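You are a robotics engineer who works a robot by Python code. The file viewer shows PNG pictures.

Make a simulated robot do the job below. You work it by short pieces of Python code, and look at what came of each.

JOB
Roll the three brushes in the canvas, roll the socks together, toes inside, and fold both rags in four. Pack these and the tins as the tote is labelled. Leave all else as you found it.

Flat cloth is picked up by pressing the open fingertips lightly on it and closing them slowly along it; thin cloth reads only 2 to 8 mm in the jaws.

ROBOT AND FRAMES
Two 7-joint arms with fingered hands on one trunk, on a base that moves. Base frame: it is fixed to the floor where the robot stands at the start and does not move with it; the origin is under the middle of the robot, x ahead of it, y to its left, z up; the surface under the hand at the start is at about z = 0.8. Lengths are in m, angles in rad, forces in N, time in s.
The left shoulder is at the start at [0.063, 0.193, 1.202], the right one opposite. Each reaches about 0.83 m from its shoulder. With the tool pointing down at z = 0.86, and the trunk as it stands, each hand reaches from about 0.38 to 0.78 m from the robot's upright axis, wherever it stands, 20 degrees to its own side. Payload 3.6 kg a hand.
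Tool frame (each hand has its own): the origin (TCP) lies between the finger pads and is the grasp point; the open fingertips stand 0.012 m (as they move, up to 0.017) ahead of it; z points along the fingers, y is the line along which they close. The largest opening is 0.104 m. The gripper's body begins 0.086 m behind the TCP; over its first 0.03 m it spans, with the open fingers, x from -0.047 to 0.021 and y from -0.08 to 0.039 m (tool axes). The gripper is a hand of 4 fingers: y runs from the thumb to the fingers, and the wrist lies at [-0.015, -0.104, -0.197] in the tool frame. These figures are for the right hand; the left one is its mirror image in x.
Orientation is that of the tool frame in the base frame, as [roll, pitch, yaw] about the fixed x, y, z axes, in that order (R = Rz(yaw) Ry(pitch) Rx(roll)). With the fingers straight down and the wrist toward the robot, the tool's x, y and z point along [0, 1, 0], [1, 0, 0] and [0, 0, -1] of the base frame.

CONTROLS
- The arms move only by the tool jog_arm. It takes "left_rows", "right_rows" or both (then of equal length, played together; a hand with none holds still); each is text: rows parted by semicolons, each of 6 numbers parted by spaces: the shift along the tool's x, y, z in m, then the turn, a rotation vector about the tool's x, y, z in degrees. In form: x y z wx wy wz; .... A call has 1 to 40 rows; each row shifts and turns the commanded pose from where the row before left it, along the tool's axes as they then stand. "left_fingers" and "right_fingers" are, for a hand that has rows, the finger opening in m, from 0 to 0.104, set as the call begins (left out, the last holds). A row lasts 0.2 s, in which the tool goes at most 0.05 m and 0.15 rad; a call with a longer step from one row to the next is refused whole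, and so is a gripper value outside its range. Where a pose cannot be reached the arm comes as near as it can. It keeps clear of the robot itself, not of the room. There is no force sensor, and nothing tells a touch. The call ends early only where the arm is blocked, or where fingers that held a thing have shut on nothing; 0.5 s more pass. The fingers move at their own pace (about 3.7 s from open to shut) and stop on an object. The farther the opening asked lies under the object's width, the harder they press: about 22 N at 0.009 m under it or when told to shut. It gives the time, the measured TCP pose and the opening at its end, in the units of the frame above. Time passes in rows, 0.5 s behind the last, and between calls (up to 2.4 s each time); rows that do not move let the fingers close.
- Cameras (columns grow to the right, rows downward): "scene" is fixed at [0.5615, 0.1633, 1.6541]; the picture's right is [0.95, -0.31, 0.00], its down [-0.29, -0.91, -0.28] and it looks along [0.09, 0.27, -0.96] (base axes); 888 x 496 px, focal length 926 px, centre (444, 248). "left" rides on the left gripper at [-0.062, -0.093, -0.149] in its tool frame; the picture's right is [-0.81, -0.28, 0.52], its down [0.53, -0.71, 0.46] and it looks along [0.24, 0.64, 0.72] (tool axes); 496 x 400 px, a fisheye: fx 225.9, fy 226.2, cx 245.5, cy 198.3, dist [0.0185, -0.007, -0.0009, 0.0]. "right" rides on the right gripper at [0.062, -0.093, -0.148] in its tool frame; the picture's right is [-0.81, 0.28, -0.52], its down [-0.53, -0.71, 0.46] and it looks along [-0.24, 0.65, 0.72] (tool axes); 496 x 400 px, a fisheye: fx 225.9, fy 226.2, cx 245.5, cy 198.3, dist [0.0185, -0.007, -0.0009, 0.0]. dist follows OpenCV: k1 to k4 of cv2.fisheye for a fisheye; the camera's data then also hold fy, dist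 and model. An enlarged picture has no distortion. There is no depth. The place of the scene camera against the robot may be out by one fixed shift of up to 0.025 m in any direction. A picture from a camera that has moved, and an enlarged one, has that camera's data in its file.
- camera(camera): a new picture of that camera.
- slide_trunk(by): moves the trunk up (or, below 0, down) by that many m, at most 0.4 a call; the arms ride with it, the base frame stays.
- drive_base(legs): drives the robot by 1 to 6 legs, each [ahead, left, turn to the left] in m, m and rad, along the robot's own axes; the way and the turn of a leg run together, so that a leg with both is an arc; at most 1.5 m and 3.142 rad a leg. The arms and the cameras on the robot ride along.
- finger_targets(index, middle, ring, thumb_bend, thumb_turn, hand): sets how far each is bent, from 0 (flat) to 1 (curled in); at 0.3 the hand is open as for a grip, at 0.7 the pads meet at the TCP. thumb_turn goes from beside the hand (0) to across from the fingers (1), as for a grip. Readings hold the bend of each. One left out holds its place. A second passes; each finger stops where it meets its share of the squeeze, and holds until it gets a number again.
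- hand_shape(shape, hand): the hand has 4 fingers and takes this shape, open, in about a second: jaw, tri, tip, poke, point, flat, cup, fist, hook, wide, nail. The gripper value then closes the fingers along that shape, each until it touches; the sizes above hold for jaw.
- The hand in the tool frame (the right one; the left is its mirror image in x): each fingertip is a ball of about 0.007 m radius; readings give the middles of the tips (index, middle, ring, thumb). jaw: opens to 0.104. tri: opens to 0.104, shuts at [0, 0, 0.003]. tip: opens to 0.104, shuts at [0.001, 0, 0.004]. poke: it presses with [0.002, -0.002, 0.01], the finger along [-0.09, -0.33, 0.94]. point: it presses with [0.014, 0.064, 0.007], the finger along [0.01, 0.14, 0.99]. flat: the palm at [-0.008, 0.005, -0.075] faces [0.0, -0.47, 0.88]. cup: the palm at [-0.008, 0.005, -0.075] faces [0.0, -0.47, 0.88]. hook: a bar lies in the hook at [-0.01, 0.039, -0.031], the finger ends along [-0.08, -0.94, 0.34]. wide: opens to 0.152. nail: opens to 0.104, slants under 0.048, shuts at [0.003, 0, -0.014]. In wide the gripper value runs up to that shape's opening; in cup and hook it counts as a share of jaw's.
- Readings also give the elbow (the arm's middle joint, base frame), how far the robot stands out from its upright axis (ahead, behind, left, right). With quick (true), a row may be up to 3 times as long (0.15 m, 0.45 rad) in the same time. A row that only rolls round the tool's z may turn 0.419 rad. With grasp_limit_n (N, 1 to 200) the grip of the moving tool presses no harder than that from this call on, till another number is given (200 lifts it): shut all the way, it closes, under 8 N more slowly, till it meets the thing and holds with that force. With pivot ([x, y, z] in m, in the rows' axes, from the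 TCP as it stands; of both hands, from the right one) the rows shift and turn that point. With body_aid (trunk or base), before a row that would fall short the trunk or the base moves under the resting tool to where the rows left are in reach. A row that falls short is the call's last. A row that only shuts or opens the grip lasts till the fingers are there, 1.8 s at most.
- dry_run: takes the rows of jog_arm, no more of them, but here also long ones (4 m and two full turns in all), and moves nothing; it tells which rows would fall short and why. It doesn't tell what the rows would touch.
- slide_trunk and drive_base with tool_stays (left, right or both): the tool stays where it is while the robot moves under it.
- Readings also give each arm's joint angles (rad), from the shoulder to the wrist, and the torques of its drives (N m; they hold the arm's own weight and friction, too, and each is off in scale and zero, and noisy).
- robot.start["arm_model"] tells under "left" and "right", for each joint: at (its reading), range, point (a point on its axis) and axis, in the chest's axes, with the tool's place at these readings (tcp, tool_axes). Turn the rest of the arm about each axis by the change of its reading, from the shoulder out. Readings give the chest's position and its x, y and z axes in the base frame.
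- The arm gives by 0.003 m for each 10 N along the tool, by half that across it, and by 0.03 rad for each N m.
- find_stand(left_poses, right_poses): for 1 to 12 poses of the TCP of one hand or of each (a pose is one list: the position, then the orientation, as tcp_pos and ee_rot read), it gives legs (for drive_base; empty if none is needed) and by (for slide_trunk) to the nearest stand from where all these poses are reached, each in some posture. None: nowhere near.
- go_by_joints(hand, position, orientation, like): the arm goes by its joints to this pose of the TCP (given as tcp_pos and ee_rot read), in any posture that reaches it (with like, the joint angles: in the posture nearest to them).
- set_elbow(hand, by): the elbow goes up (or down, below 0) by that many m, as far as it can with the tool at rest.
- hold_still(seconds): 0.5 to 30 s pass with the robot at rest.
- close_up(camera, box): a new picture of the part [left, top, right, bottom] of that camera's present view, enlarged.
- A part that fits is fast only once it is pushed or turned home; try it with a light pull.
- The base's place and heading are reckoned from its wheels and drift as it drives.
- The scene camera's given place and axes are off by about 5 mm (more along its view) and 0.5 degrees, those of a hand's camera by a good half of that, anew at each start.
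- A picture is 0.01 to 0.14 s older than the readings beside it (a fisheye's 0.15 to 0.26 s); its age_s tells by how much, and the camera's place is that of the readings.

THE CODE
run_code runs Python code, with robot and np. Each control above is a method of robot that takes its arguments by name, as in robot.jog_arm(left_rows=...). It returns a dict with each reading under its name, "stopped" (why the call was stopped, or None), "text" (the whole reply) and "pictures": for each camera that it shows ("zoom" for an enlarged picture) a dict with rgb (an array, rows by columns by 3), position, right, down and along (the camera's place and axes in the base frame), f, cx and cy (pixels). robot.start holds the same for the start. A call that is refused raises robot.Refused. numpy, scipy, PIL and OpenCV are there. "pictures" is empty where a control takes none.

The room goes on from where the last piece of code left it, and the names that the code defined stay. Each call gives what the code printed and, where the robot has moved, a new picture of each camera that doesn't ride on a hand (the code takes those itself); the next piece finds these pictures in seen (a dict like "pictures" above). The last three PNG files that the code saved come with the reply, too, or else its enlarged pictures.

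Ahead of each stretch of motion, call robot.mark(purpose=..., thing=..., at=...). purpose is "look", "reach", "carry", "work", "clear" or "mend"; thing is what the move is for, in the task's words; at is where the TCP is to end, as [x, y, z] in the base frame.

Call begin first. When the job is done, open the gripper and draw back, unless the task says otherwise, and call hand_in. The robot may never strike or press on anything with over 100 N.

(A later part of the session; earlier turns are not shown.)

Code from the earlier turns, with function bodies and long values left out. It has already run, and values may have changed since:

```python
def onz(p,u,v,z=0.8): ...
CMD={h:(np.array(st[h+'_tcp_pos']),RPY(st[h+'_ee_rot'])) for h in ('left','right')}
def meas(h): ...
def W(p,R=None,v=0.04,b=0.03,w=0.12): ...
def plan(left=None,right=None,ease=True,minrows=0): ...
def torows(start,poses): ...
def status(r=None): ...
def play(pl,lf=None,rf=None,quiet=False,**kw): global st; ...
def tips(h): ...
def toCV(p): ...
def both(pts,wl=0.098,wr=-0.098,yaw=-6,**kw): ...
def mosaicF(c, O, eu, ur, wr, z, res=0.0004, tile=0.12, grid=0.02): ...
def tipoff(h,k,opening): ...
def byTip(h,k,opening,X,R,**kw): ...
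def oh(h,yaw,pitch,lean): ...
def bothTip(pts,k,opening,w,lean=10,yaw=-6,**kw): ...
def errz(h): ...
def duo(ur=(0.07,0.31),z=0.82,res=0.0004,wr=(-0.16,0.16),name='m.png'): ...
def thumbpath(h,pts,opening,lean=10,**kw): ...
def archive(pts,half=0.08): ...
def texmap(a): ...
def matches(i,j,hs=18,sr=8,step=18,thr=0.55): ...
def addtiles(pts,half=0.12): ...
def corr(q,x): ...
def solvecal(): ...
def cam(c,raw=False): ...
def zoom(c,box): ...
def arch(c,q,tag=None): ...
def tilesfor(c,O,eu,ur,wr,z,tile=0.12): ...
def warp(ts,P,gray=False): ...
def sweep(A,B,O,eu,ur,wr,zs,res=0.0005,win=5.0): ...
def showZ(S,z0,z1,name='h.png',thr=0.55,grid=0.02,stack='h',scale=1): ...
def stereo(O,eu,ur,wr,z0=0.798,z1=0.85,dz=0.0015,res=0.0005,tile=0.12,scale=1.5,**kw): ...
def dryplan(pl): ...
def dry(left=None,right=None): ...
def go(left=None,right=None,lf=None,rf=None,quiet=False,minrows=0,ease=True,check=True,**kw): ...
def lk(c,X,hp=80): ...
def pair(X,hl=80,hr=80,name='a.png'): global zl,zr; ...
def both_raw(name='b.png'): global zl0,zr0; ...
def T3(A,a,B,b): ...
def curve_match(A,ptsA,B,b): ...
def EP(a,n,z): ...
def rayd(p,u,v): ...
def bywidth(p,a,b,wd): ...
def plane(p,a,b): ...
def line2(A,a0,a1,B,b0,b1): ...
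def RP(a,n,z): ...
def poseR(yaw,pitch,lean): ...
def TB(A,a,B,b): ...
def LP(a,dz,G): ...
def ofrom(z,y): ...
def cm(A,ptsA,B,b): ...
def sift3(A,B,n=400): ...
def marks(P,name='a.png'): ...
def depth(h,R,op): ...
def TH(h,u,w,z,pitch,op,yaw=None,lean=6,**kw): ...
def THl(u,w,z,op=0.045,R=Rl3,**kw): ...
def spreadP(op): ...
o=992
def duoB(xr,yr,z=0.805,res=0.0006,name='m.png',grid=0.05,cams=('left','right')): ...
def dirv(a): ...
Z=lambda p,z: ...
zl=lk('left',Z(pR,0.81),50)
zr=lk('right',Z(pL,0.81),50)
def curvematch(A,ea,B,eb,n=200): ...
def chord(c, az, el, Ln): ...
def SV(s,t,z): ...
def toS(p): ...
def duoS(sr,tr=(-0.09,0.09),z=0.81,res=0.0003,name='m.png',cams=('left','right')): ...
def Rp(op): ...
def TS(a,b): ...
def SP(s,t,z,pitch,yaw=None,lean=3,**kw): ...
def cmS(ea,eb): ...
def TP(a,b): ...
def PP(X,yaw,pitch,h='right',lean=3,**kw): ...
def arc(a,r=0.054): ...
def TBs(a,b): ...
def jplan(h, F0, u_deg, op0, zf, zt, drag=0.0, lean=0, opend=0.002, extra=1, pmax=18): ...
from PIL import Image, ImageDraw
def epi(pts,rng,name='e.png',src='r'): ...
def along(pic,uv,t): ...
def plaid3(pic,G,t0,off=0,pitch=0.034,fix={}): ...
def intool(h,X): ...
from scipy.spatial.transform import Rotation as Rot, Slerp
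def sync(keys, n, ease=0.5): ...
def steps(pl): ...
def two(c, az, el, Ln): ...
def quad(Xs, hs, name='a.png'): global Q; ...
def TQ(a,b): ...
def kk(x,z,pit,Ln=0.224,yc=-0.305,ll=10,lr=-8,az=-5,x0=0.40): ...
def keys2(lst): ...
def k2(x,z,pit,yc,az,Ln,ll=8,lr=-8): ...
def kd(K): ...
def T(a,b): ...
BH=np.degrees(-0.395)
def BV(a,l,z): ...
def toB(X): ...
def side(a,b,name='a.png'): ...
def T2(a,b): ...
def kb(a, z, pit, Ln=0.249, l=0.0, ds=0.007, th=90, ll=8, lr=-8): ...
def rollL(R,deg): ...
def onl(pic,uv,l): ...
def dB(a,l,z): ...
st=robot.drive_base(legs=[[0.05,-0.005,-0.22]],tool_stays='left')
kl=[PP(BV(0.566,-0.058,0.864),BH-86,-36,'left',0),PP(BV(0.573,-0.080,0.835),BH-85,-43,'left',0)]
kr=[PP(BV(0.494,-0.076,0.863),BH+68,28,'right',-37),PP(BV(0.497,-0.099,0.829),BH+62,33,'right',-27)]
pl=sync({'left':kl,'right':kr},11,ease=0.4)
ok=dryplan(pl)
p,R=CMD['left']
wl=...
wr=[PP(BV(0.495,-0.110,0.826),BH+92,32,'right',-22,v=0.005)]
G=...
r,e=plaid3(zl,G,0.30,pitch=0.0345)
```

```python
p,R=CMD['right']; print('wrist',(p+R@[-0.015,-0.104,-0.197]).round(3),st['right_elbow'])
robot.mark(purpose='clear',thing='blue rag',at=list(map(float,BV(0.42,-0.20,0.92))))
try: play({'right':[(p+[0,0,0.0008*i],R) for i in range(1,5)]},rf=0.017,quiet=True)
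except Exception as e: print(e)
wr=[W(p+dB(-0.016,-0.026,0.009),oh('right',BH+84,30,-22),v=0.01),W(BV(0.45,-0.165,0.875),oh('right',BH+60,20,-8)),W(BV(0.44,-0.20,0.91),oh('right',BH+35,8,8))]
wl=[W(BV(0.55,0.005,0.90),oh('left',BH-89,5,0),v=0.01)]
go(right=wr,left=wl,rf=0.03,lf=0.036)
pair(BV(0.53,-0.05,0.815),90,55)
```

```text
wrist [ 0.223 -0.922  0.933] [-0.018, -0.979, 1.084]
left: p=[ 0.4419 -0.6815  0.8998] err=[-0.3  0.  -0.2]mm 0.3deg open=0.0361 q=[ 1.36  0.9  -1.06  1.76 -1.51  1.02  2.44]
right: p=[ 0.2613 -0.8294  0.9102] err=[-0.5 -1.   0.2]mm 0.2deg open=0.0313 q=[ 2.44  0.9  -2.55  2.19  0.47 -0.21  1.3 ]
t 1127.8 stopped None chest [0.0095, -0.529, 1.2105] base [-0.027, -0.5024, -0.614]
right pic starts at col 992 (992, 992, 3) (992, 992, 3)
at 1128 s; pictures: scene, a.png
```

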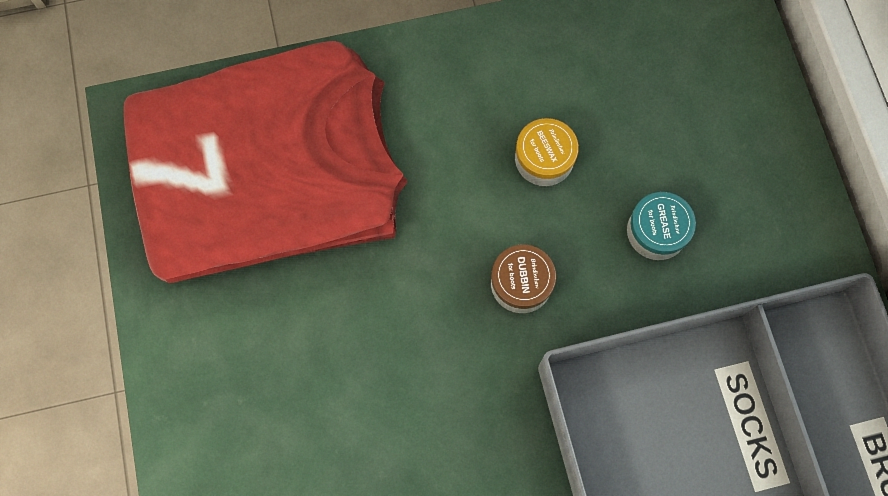

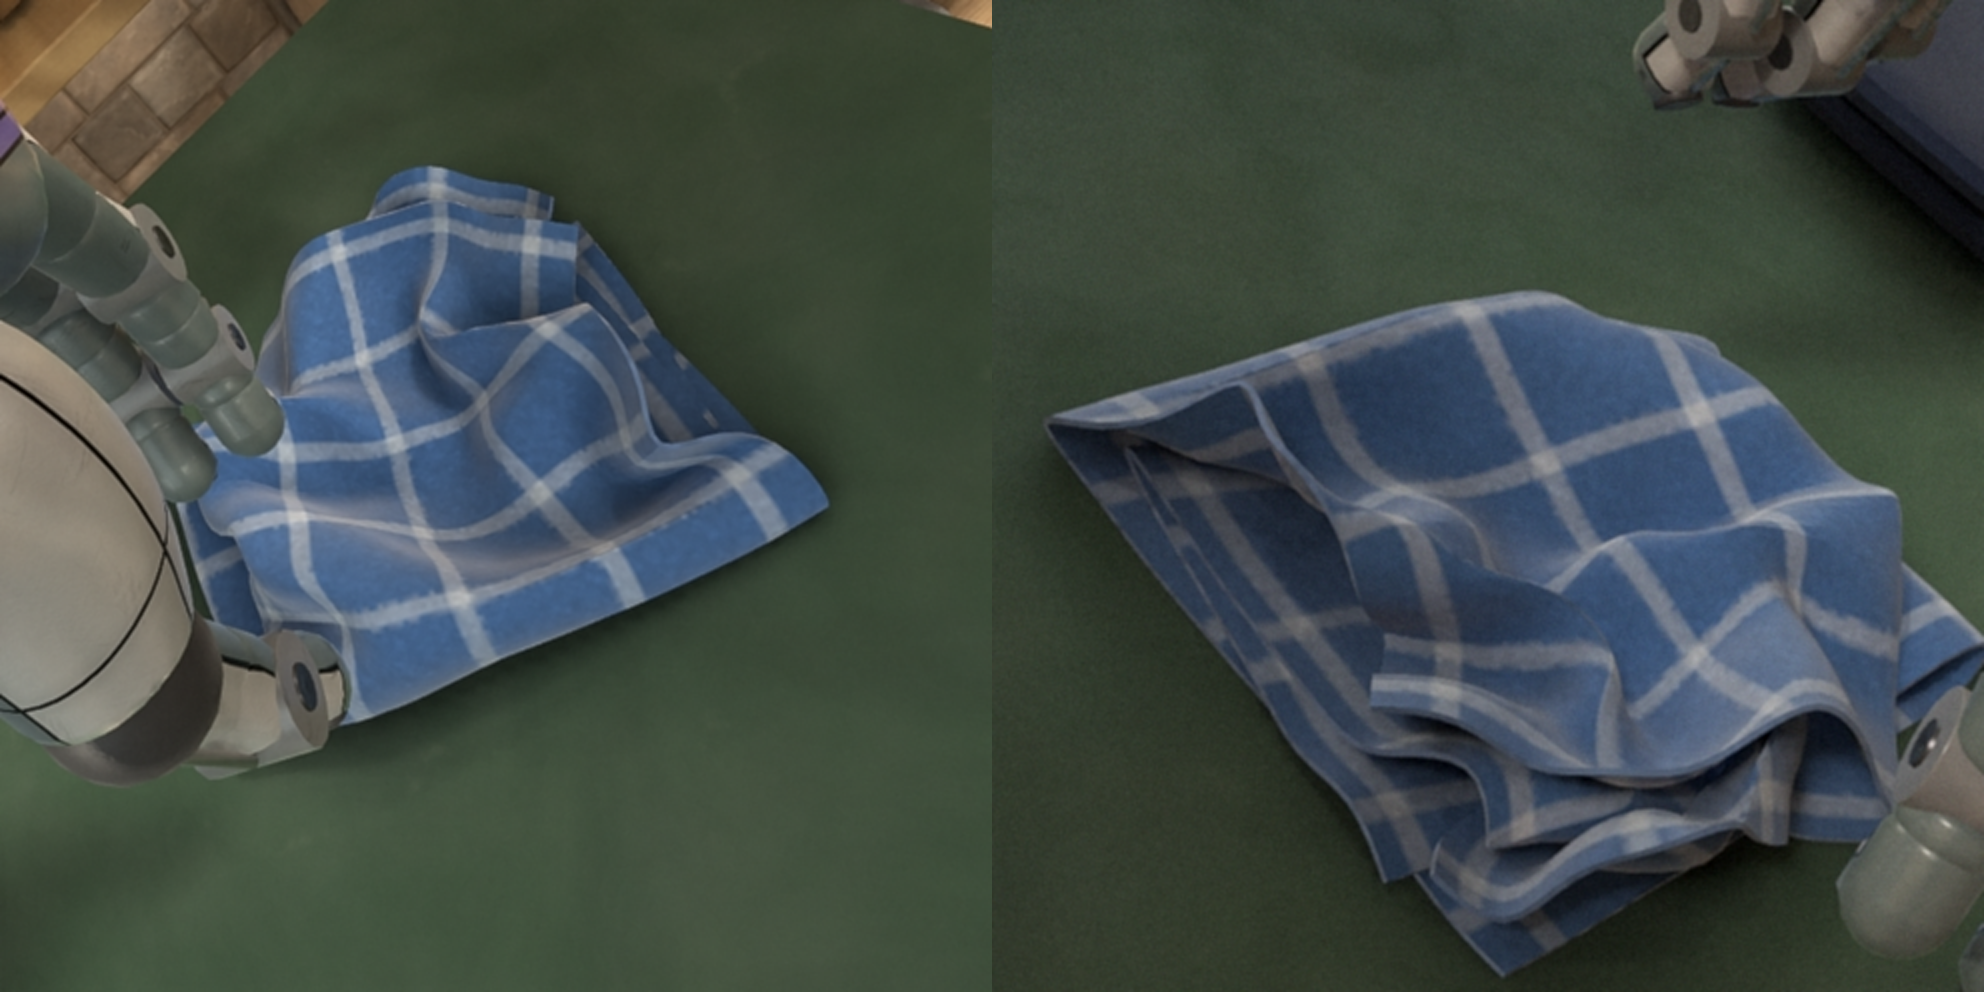

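```python
import inspect
status()
```

```text
left: p=[ 0.4419 -0.6815  0.8998] err=[-0.3  0.  -0.2]mm 0.3deg open=0.0361 q=[ 1.36  0.9  -1.06  1.76 -1.51  1.02  2.44]
right: p=[ 0.2613 -0.8294  0.9102] err=[-0.5 -1.   0.2]mm 0.2deg open=0.0313 q=[ 2.44  0.9  -2.55  2.19  0.47 -0.21  1.3 ]
t 1127.8 stopped None chest [0.0095, -0.529, 1.2105] base [-0.027, -0.5024, -0.614]
at 1128 s; pictures: none, as the robot has not moved
```

```python
both_raw()
s0=cam('scene'); Image.fromarray(s0['rgb']).resize((1776,992),Image.LANCZOS).save('s.png')
```

```text
at 1128 s; pictures: b.png, s.png
```

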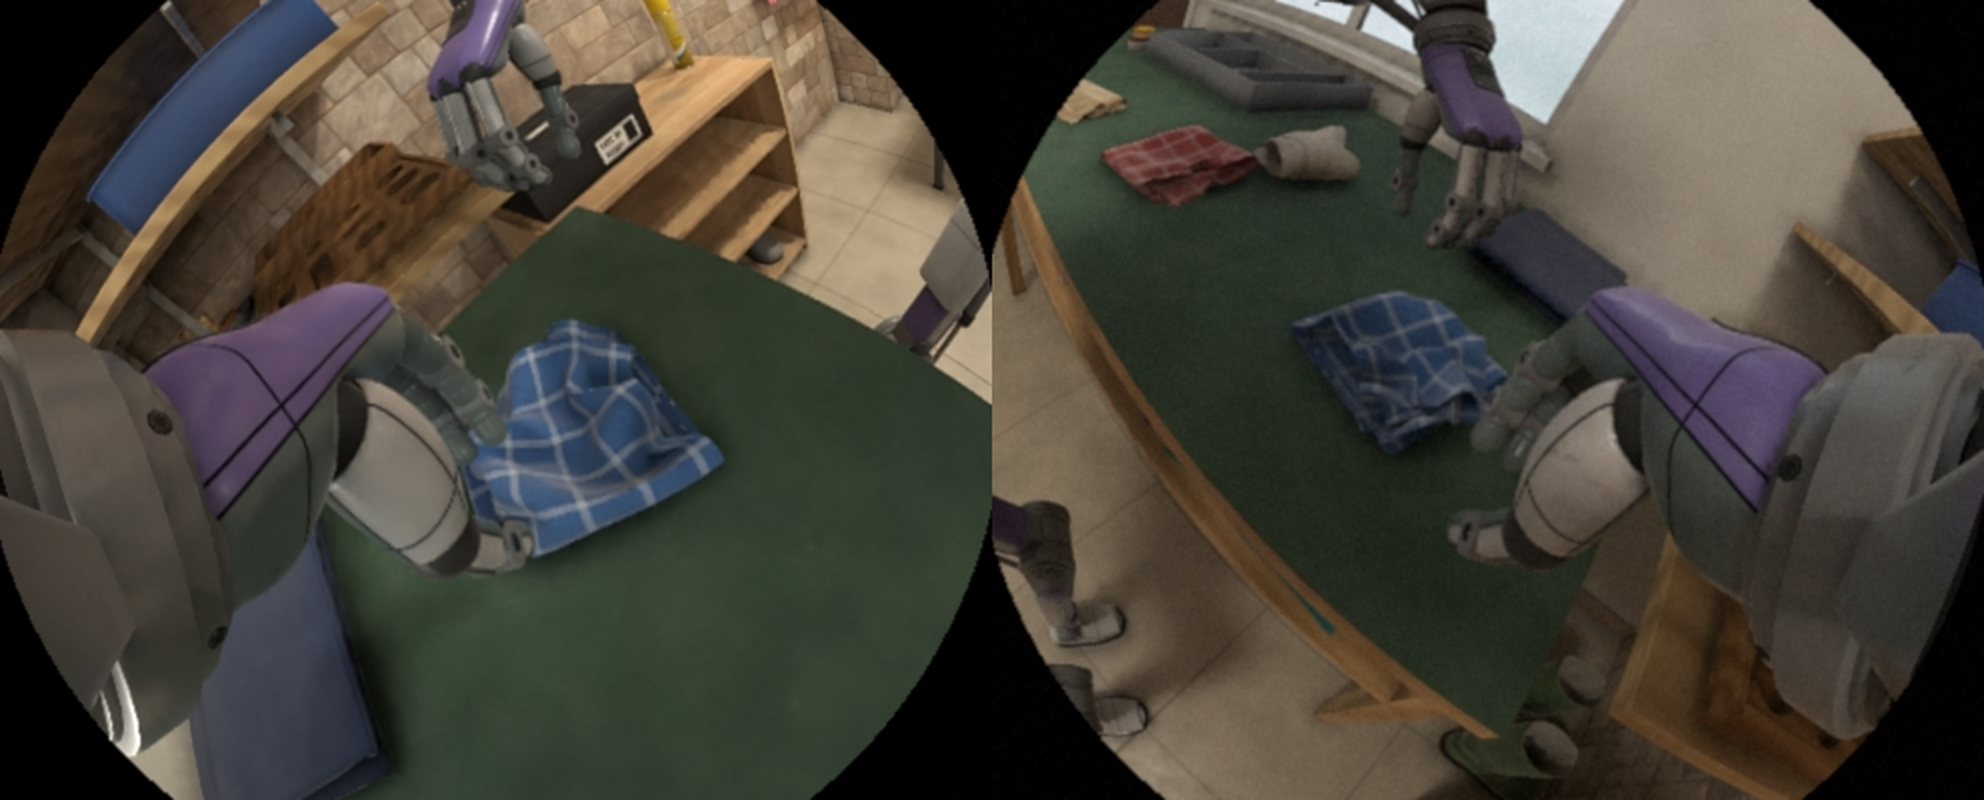

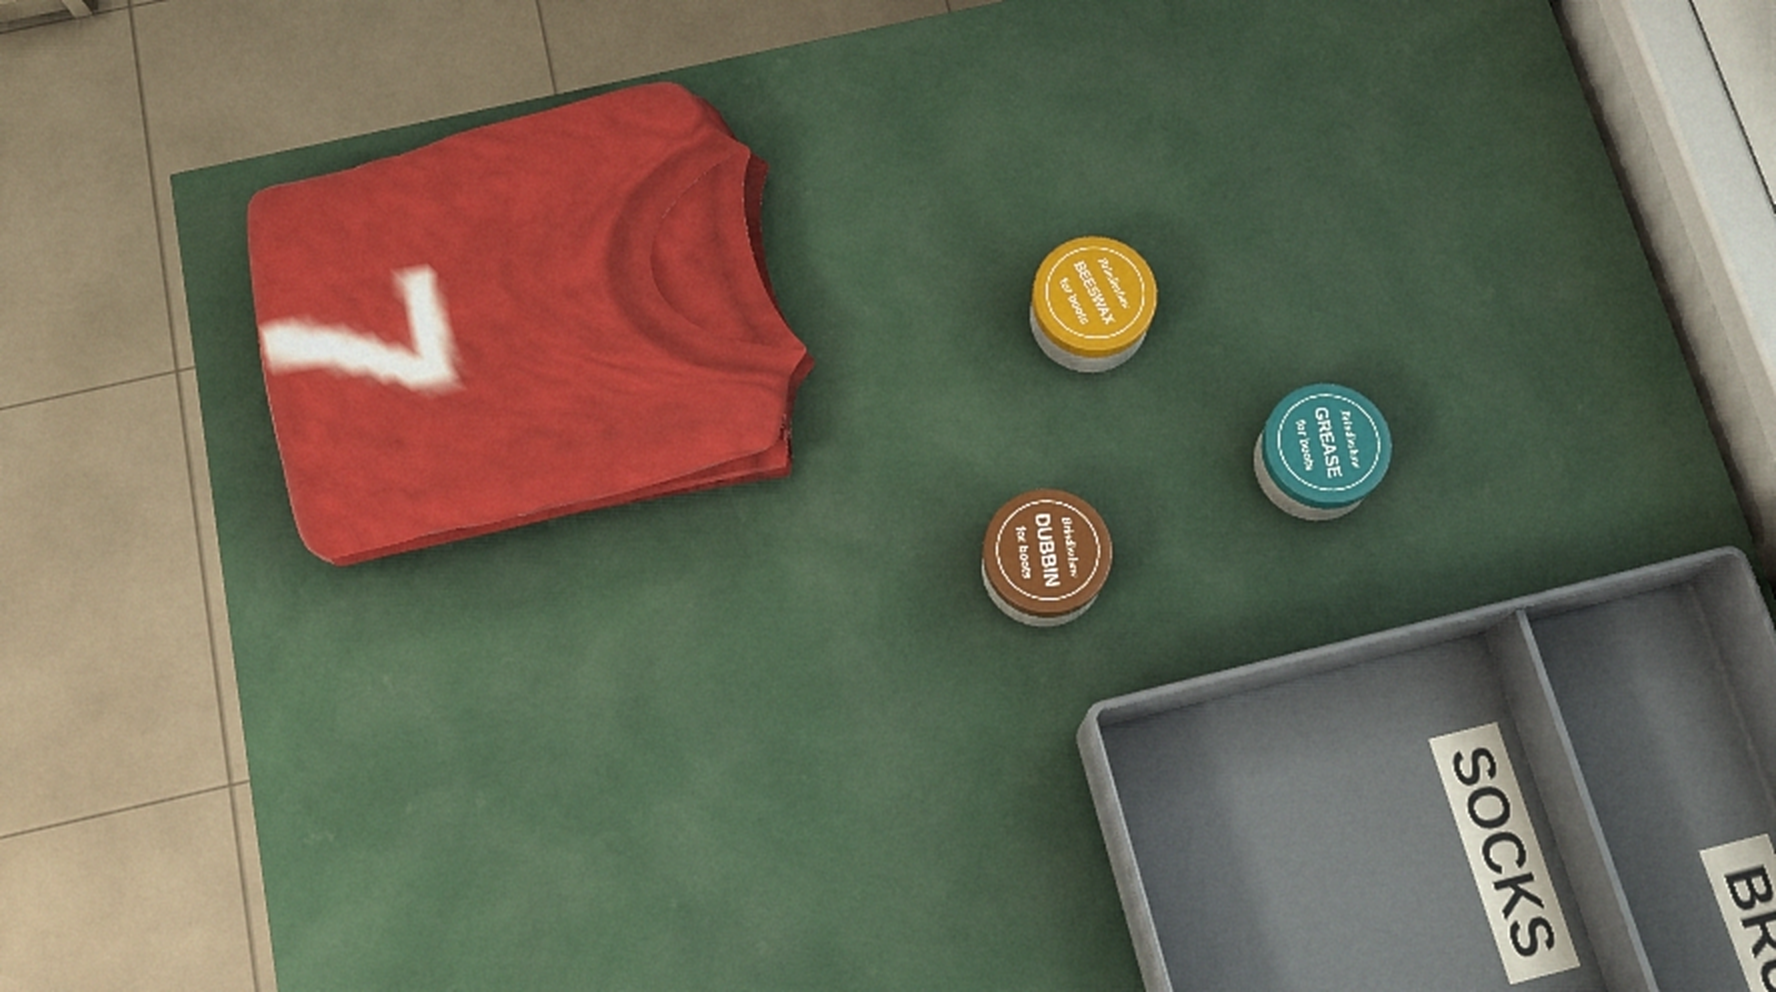

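```python
pair(BV(0.535,-0.05,0.815),75,65); print(o)
duoB((0.40,0.68),(-0.18,0.06),0.815,0.0004,grid=0.02)
```

```text
right pic starts at col 992 (992, 992, 3) (992, 992, 3)
992
at 1128 s; pictures: a.png, m.png
```

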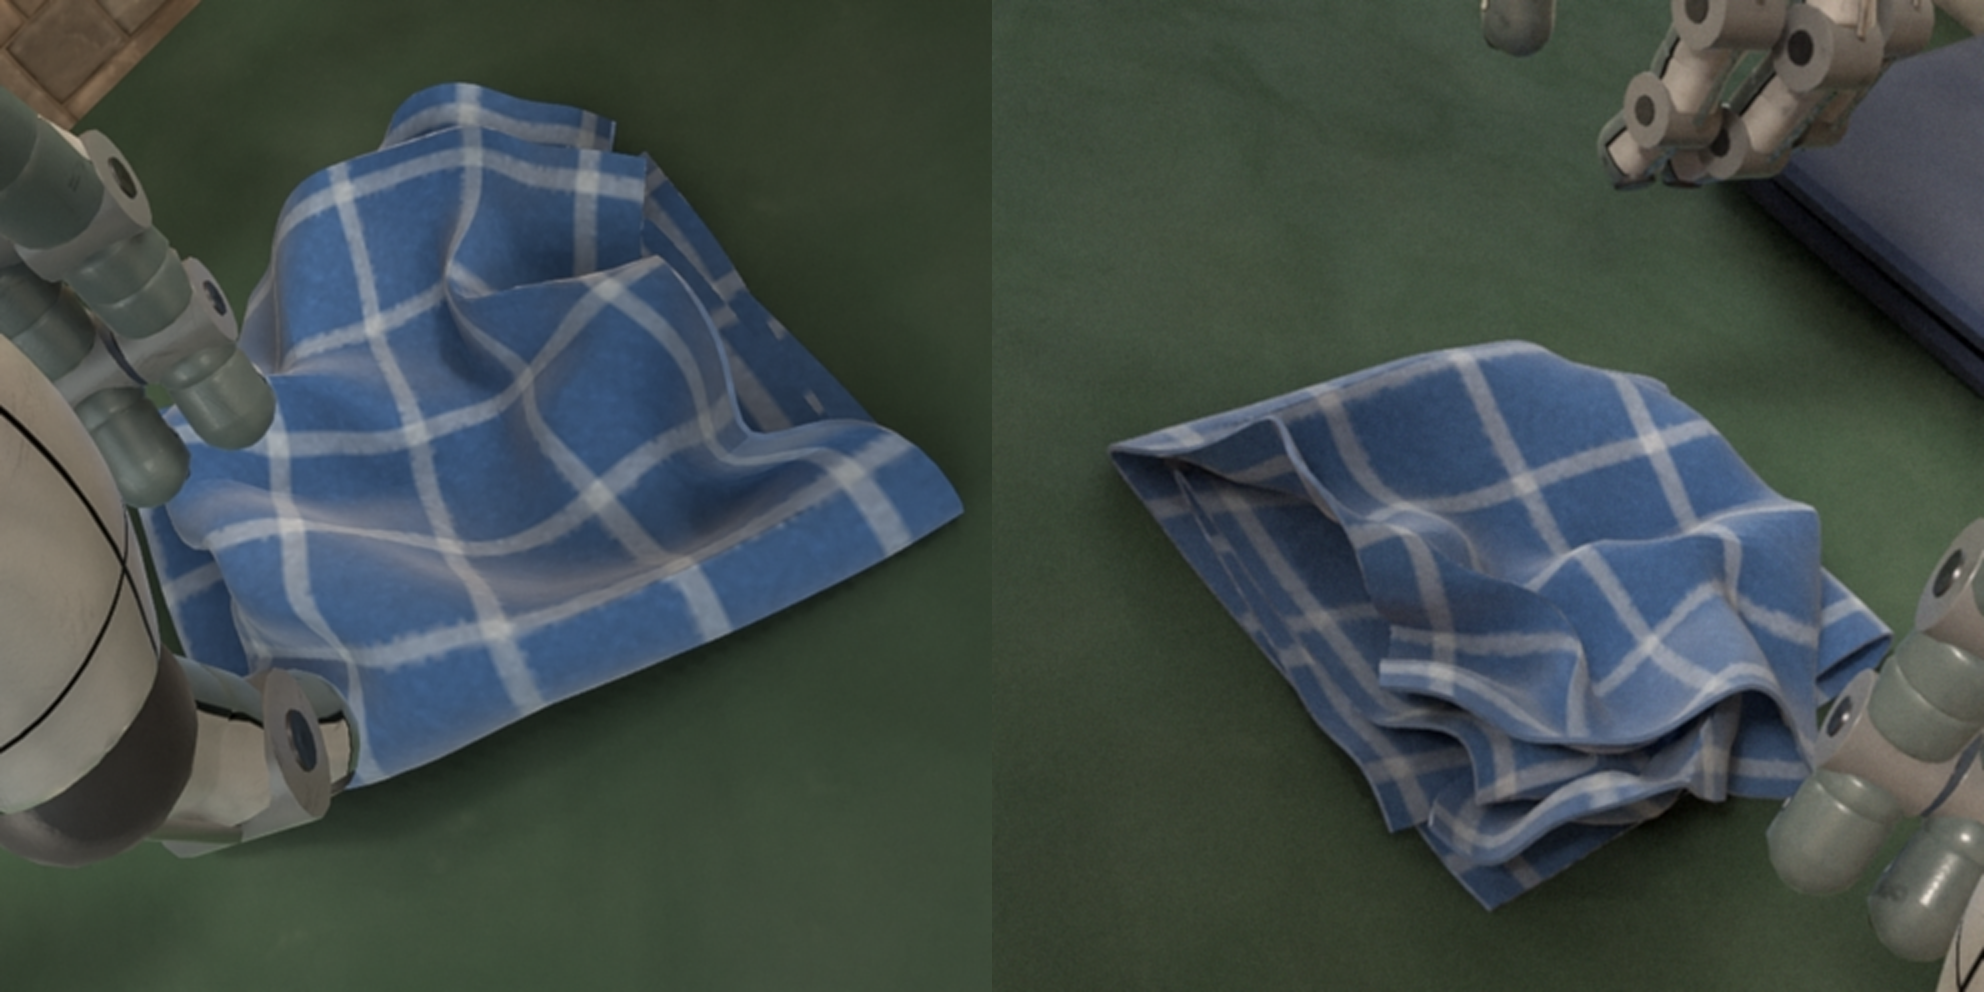

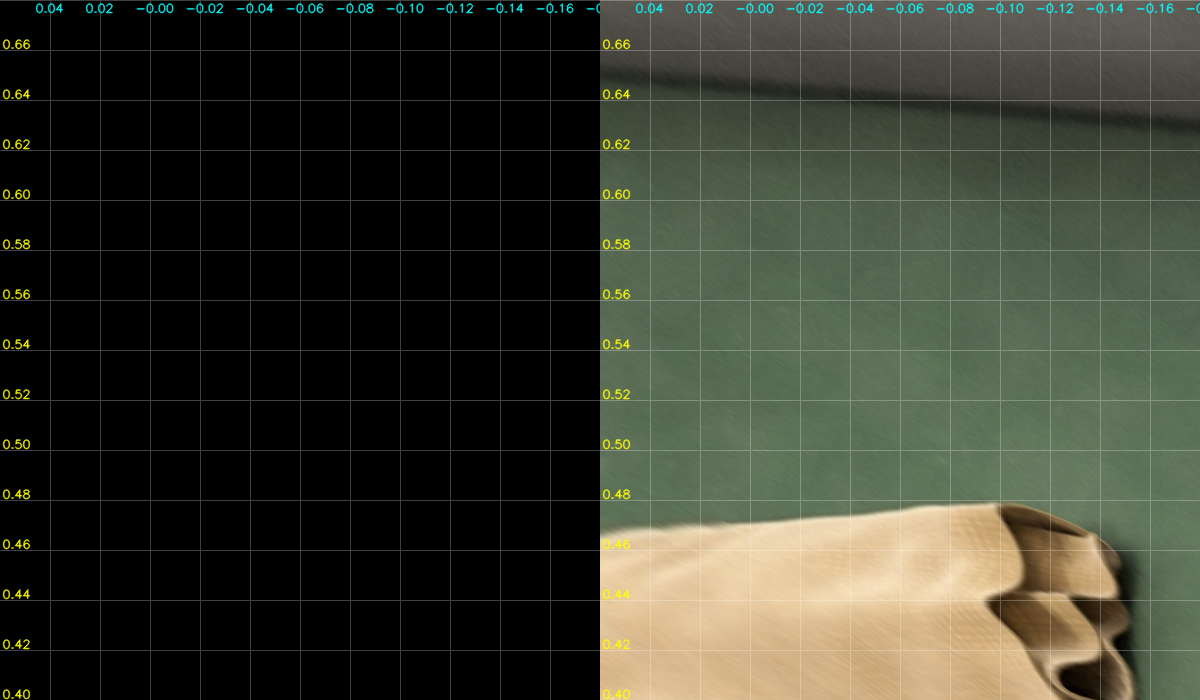

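```python
am=robot.start['arm_model']
for k,v in am['left'].items(): print(k, v if k!='joints' else '')
for j in am['left'].get('joints',[]): print(j)
bh=np.degrees(-0.614); B0=np.array([-0.027,-0.5024,0])
def RB(a,l,z,B=B0,h=bh): 
    c,s=np.cos(np.radians(h)),np.sin(np.radians(h)); return np.array([B[0]+c*a-s*l,B[1]+s*a+c*l,z])
pl=plan([W(BV(0.535,0,1.0),oh('left',BH-89,5,0)),W(RB(0.55,0.05,1.02),oh('left',bh-40,10,5)),W(RB(0.62,0.08,1.02),oh('left',bh,15,5)),W(RB(0.58,0.08,0.85),oh('left',bh,20,5))],None,True,0)
n=len(pl['left']); print(n)
r=robot.dry_run(left_rows=torows(CMD['left'],pl['left'])); print(r['text']); print(r.keys())
```

```text
at [0.50143, 0.94998, 0.44907, 2.15025, 1.02625, -1.66679, 0.23562]
range [[-1.15192, 2.96706], [-0.40143, 2.56563], [-2.56563, 2.56563], [0.03491, 2.51327], [-2.86234, 2.86234], [-2.00713, 2.00713], [-3.00197, 3.00197]]
point [[0.02, 0.1246, 0.0], [0.02, 0.1926, 0.0], [0.0462, 0.2687, -0.0477], [0.1253, 0.4538, -0.1375], [0.1758, 0.4561, -0.0551], [0.2474, 0.4102, 0.1213], [0.2961, 0.4101, 0.0957]]
axis [[0.0, -1.0, 0.0], [0.8769, 0.0, 0.4807], [-0.2796, -0.8134, 0.5101], [0.7329, -0.524, -0.4339], [-0.3659, 0.2341, -0.9007], [-0.1111, -0.9719, -0.2075], [-0.8847, 0.0015, 0.4662]]
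slides [False, False, False, False, False, False, False]
tcp [0.4259, 0.3949, -0.0127]
tool_axes [[0.0023, 1.0, 0.001], [0.9048, -0.0025, 0.4259], [0.4259, -0.0001, -0.9048]]
19
left hand would fall short: row 12, 13, 14 (row 12: joint 5, 7 at its end (1 is at the shoulder); short by 0.01 m and 0.105 rad; another posture of the arm reaches the last pose; with body_aid the robot looks for a place from which the rows are in reach)
left fingertips at the last pose, as now bent (base frame): [[0.51, -0.79, 0.855], [0.52, -0.777, 0.854], [0.529, -0.763, 0.855], [0.474, -0.757, 0.838]]
dict_keys(['stopped', 'text', 'left hand would fall short', 'left fingertips at the last pose, as now bent (base frame)', 'pictures'])
at 1128 s; pictures: scene
```

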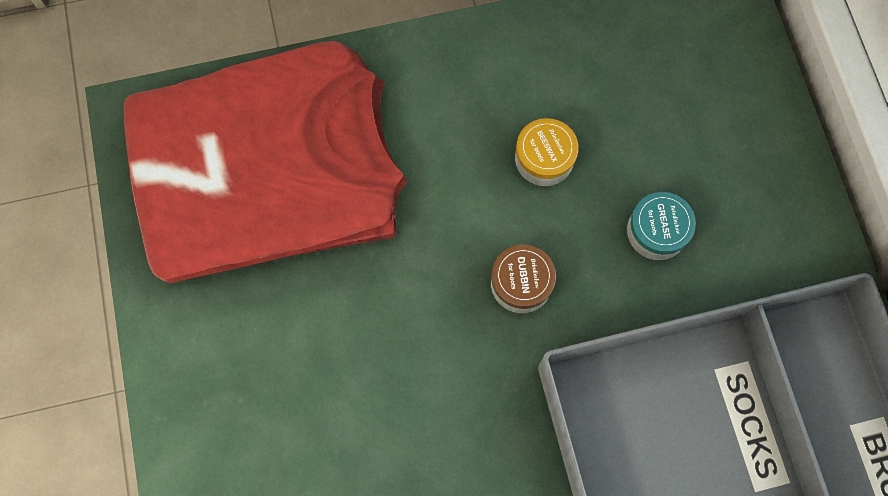

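```python
for a,b in [((962,512),(1110,448)),((850,470),(1185,440)),((680,570),(1325,395)),((500,628),(1462,358)),((450,548),(1523,484)),((598,497),(1405,515)),((290,525),(1650,440)),((415,435),(1570,552)),((610,135),(1392,830))]:
    X,e=TBs(a,b); print(a,np.round(toB(X),4),round(e*1000,1))
print([l for l in st['text'].split('\n')])
def fs(L=None,R=None):
    a={}
    if L: a['left_poses']=[list(map(float,p))+list(map(float,Rot.from_matrix(R_).as_euler('xyz'))) for p,R_ in L]
    if R: a['right_poses']=[list(map(float,p))+list(map(float,Rot.from_matrix(R_).as_euler('xyz'))) for p,R_ in R]
    r=robot.find_stand(**a); print(r['text']); return r
_=fs(L=[((0.76,-0.11,0.97),oh('left',-95,5,0)),((0.765,0.03,0.845),oh('left',-95,20,0))])
```

```text
Traceback (most recent call last):
  File "code480", line 2, in <module>
    X,e=TBs(a,b); print(a,np.round(toB(X),4),round(e*1000,1))
                                             ~~~~~^^^^^^^^^^
TypeError: type numpy.ndarray doesn't define __round__ method
at 1128 s; pictures: none, as the robot has not moved
```

```python
for a,b in [((962,512),(1110,448)),((850,470),(1185,440)),((680,570),(1325,395)),((500,628),(1462,358)),((450,548),(1523,484)),((598,497),(1405,515)),((290,525),(1650,440)),((415,435),(1570,552)),((610,135),(1392,830))]:
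    X,e=TBs(a,b); print(a,np.round(toB(X),4),np.round(e,4))
print([l for l in st['text'].split('\n')])
def fs(L=None,R=None):
    a={}
    if L: a['left_poses']=[list(map(float,p))+list(map(float,Rot.from_matrix(R_).as_euler('xyz'))) for p,R_ in L]
    if R: a['right_poses']=[list(map(float,p))+list(map(float,Rot.from_matrix(R_).as_euler('xyz'))) for p,R_ in R]
    r=robot.find_stand(**a); print(r['text']); return r
_=fs(L=[((0.76,-0.11,0.97),oh('left',-95,5,0)),((0.765,0.03,0.845),oh('left',-95,20,0))])
```

```text
(962, 512) [0.4591 0.0023 0.806 ] [0.0009 0.0009]
(850, 470) [ 0.47   -0.0082  0.8162] [0.0001 0.0001]
(680, 570) [ 0.504  -0.0041  0.8205] [0.0007 0.0007]
(500, 628) [ 0.5367 -0.0059  0.829 ] [0.0015 0.0015]
(450, 548) [ 0.543  -0.0346  0.8134] [0.0007 0.0007]
(598, 497) [ 0.5124 -0.0324  0.8076] [0.0009 0.0009]
(290, 525) [ 0.5672 -0.0447  0.8333] [0.0005 0.0005]
(415, 435) [ 0.5392 -0.0604  0.8173] [0. 0.]
(610, 135) [ 0.4676 -0.1109  0.81  ] [0.0033 0.0033]
['clock: 1127.8', 'left_tcp_pos: [0.4419, -0.6815, 0.8998]', 'left_ee_rot: [3.056, 0.0, -0.372]', 'left_opening: 0.0361', 'left_shape: jaw', 'left_bend: [0.56, 0.56, 0.56, 0.56, 1.0]', 'left_fingertips: [[-0.0062, 0.025, 0.0041], [0.0106, 0.025, 0.0034], [0.0288, 0.0251, 0.0007], [0.0009, -0.0262, 0.0027]]', 'left_joint angles: [1.361, 0.901, -1.059, 1.759, -1.508, 1.021, 2.442]', 'left_joint torques: [12.59, 3.88, 6.68, 2.57, 0.57, -0.58, 0.09]', 'left_elbow: [0.413, -0.298, 1.084]', 'right_tcp_pos: [0.2613, -0.8294, 0.9102]', 'right_ee_rot: [2.997, -0.138, 1.806]', 'right_opening: 0.0313', 'right_shape: jaw', 'right_bend: [0.59, 0.59, 0.58, 0.58, 1.0]', 'right_fingertips: [[0.0056, 0.0219, 0.004], [-0.011, 0.0223, 0.0032], [-0.0281, 0.0233, 0.0006], [-0.0004, -0.023, 0.0026]]', 'right_joint angles: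 [2.443, 0.895, -2.55, 2.194, 0.471, -0.206, 1.297]', 'right_joint torques: [13.33, -3.21, 5.27, -0.63, 0.08, 0.98, 0.11]', 'right_elbow: [-0.059, -1.002, 1.267]', "left joints allow a turn about the tool's z of: [5.76, -0.349]", "right joints allow a turn about the tool's z of: [2.443, 0.0]", 'trunk travel left (down, up): [-0.433, 0.103]', 'robot x, y, heading: [-0.027, -0.5024, -0.614]', 'stands out: [0.54, 0.26, 0.5, 0.5]', 'chest position: [0.0095, -0.529, 1.2105]', 'chest axes: [[0.7401, -0.5211, -0.4251], [0.5757, 0.8177, -0.0001], [0.3476, -0.2446, 0.9052]]']
legs: [[-0.075, 0.45, 0.0]]
by: -0.2
at 1128 s; pictures: scene
```

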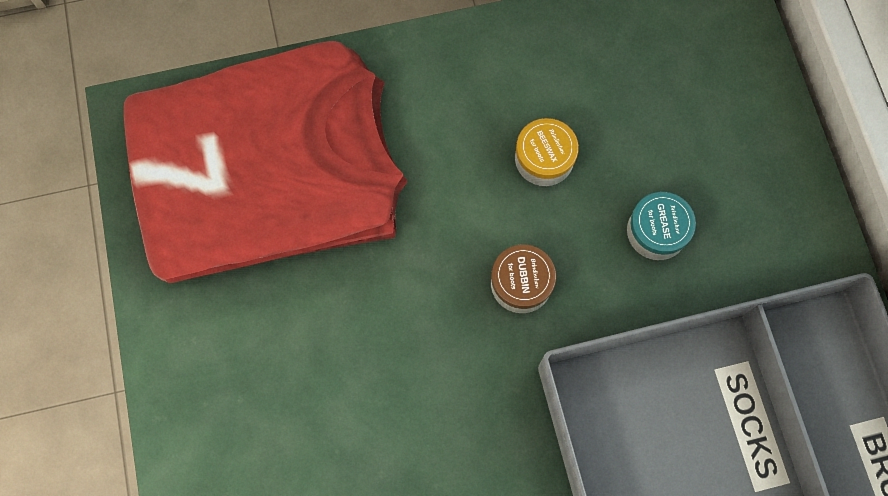

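```python
def dtext(pl):
    n=len(next(iter(pl.values()))); idx=list(range(n)) if n<=40 else list(np.linspace(0,n-1,40).astype(int))
    r=robot.dry_run(**{h+'_rows':torows(CMD[h],[pl[h][i] for i in idx]) for h in pl})
    return [l[:170] for l in r['text'].split('\n') if 'fingertips' not in l]
for ymid in (-50,-30,-10):
  for pm in (20,35,50):
    pl=plan([W(BV(0.535,0,1.0),oh('left',BH-89,5,0)),W(RB(0.58,0.08,1.02),oh('left',bh+ymid,pm,0)),W(RB(0.72,0.10,0.97),oh('left',bh-5,20,0)),W(RB(0.58,0.09,0.85),oh('left',bh-5,25,0))],None,True,0)
    print(ymid,pm,len(pl['left']),dtext(pl))
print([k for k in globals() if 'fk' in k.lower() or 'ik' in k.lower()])
```

```text
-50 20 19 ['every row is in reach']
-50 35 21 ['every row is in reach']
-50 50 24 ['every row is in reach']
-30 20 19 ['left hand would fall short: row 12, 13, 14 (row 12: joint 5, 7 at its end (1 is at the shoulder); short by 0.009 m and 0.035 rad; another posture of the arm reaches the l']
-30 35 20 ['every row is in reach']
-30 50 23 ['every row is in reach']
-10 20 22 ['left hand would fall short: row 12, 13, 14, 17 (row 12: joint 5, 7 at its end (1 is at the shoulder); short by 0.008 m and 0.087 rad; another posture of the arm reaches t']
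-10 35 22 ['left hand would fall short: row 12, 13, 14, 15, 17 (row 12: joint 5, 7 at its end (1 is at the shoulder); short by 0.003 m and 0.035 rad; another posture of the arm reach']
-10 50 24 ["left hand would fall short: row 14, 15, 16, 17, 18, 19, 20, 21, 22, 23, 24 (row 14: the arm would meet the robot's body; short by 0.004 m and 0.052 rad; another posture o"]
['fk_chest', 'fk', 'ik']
at 1128 s; pictures: scene
```

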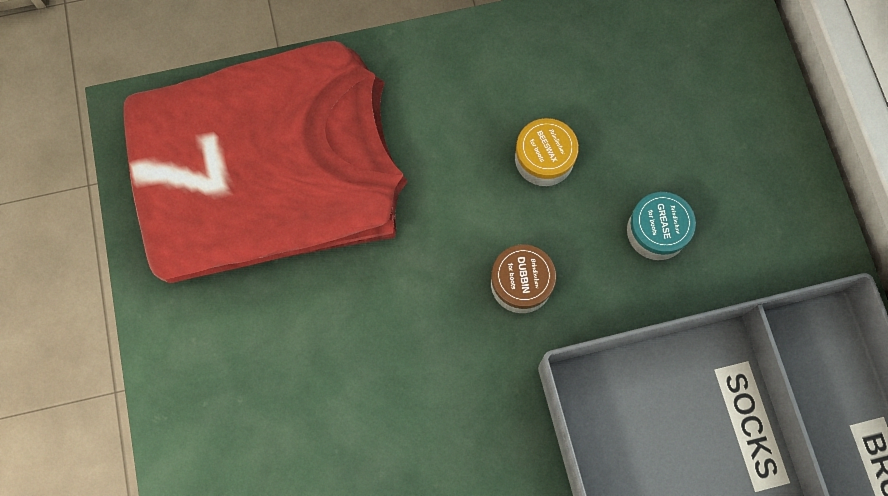

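```python
Rb=oh('left',BH-90,5,3)
w=byTip('left','thumb',0.036,BV(0.536,0.0175,0.8108),Rb,v=0.015)
robot.mark(purpose='reach',thing='blue rag',at=[float(x) for x in w['p']])
go(left=[W(w['p']+dB(0,0.003,0.03),Rb,v=0.03),w])
print(np.round([toB(t) for t in tips('left')],4))
pair(BV(0.535,-0.03,0.815),85,60)
```

```text
left: p=[ 0.4246 -0.688   0.8162] err=[ 0.1 -0.1  0.2]mm 0.2deg open=0.0361 q=[ 1.24  0.8  -1.1   1.61 -1.51  0.94  2.3 ]
right: p=[ 0.2614 -0.8295  0.9102] err=[-0.4 -1.1  0.2]mm 0.2deg open=0.0313 q=[ 2.44  0.9  -2.55  2.19  0.47 -0.21  1.3 ]
t 1129.1 stopped None chest [0.0094, -0.529, 1.2106] base [-0.027, -0.5024, -0.614]
[[ 0.5299 -0.033   0.8147]
 [ 0.5467 -0.033   0.8145]
 [ 0.565  -0.0329  0.8162]
 [ 0.537   0.0181  0.8111]]
right pic starts at col 992 (992, 992, 3) (992, 992, 3)
at 1129 s; pictures: scene, a.png
```

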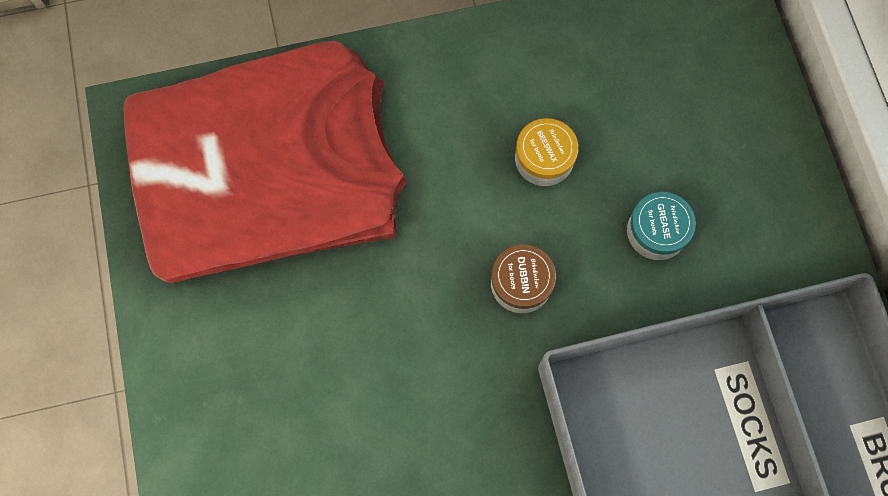

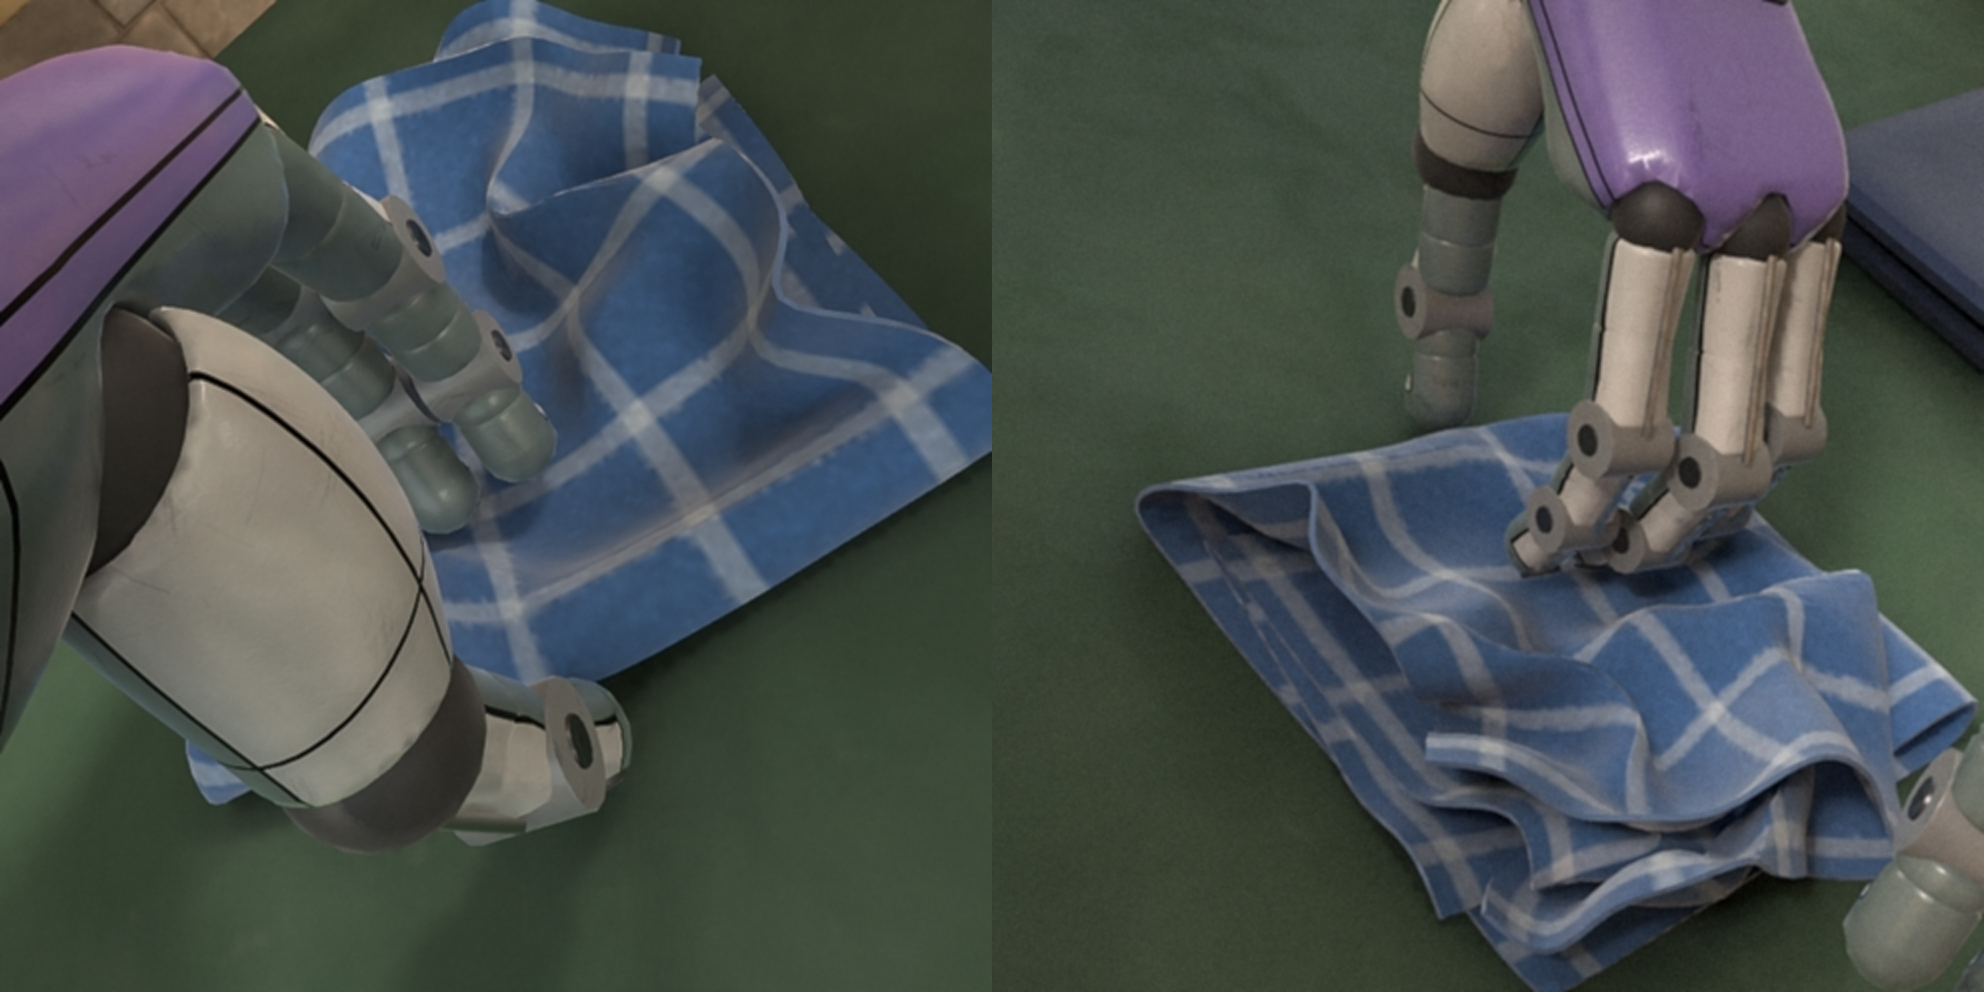

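```python
Rb=oh('left',BH-90,3,3)
p=CMD['left'][0]+dB(0,-0.004,-0.0012)
robot.mark(purpose='reach',thing='blue rag',at=[float(x) for x in p])
go(left=[W(p,Rb,v=0.002)],lf=0.0,minrows=8,grasp_limit_n=15)
print(np.round([toB(t) for t in tips('left')],4))
pair(BV(0.535,-0.03,0.815),85,60)
```

```text
left: p=[ 0.4226 -0.692   0.8168] err=[-0.4 -0.4  2. ]mm 0.3deg open=0.0 q=[ 1.26  0.78 -1.13  1.61 -1.55  0.96  2.35]
right: p=[ 0.2612 -0.8294  0.9101] err=[-0.6 -1.   0.1]mm 0.2deg open=0.0313 q=[ 2.44  0.9  -2.55  2.19  0.47 -0.21  1.3 ]
t 1131.2 stopped None chest [0.0091, -0.5289, 1.2106] base [-0.027, -0.5024, -0.614]
[[ 0.5285 -0.0181  0.8129]
 [ 0.547  -0.0138  0.8108]
 [ 0.5631 -0.0124  0.8148]
 [ 0.5367 -0.0028  0.8104]]
right pic starts at col 992 (992, 992, 3) (992, 992, 3)
at 1132 s; pictures: scene, a.png
```

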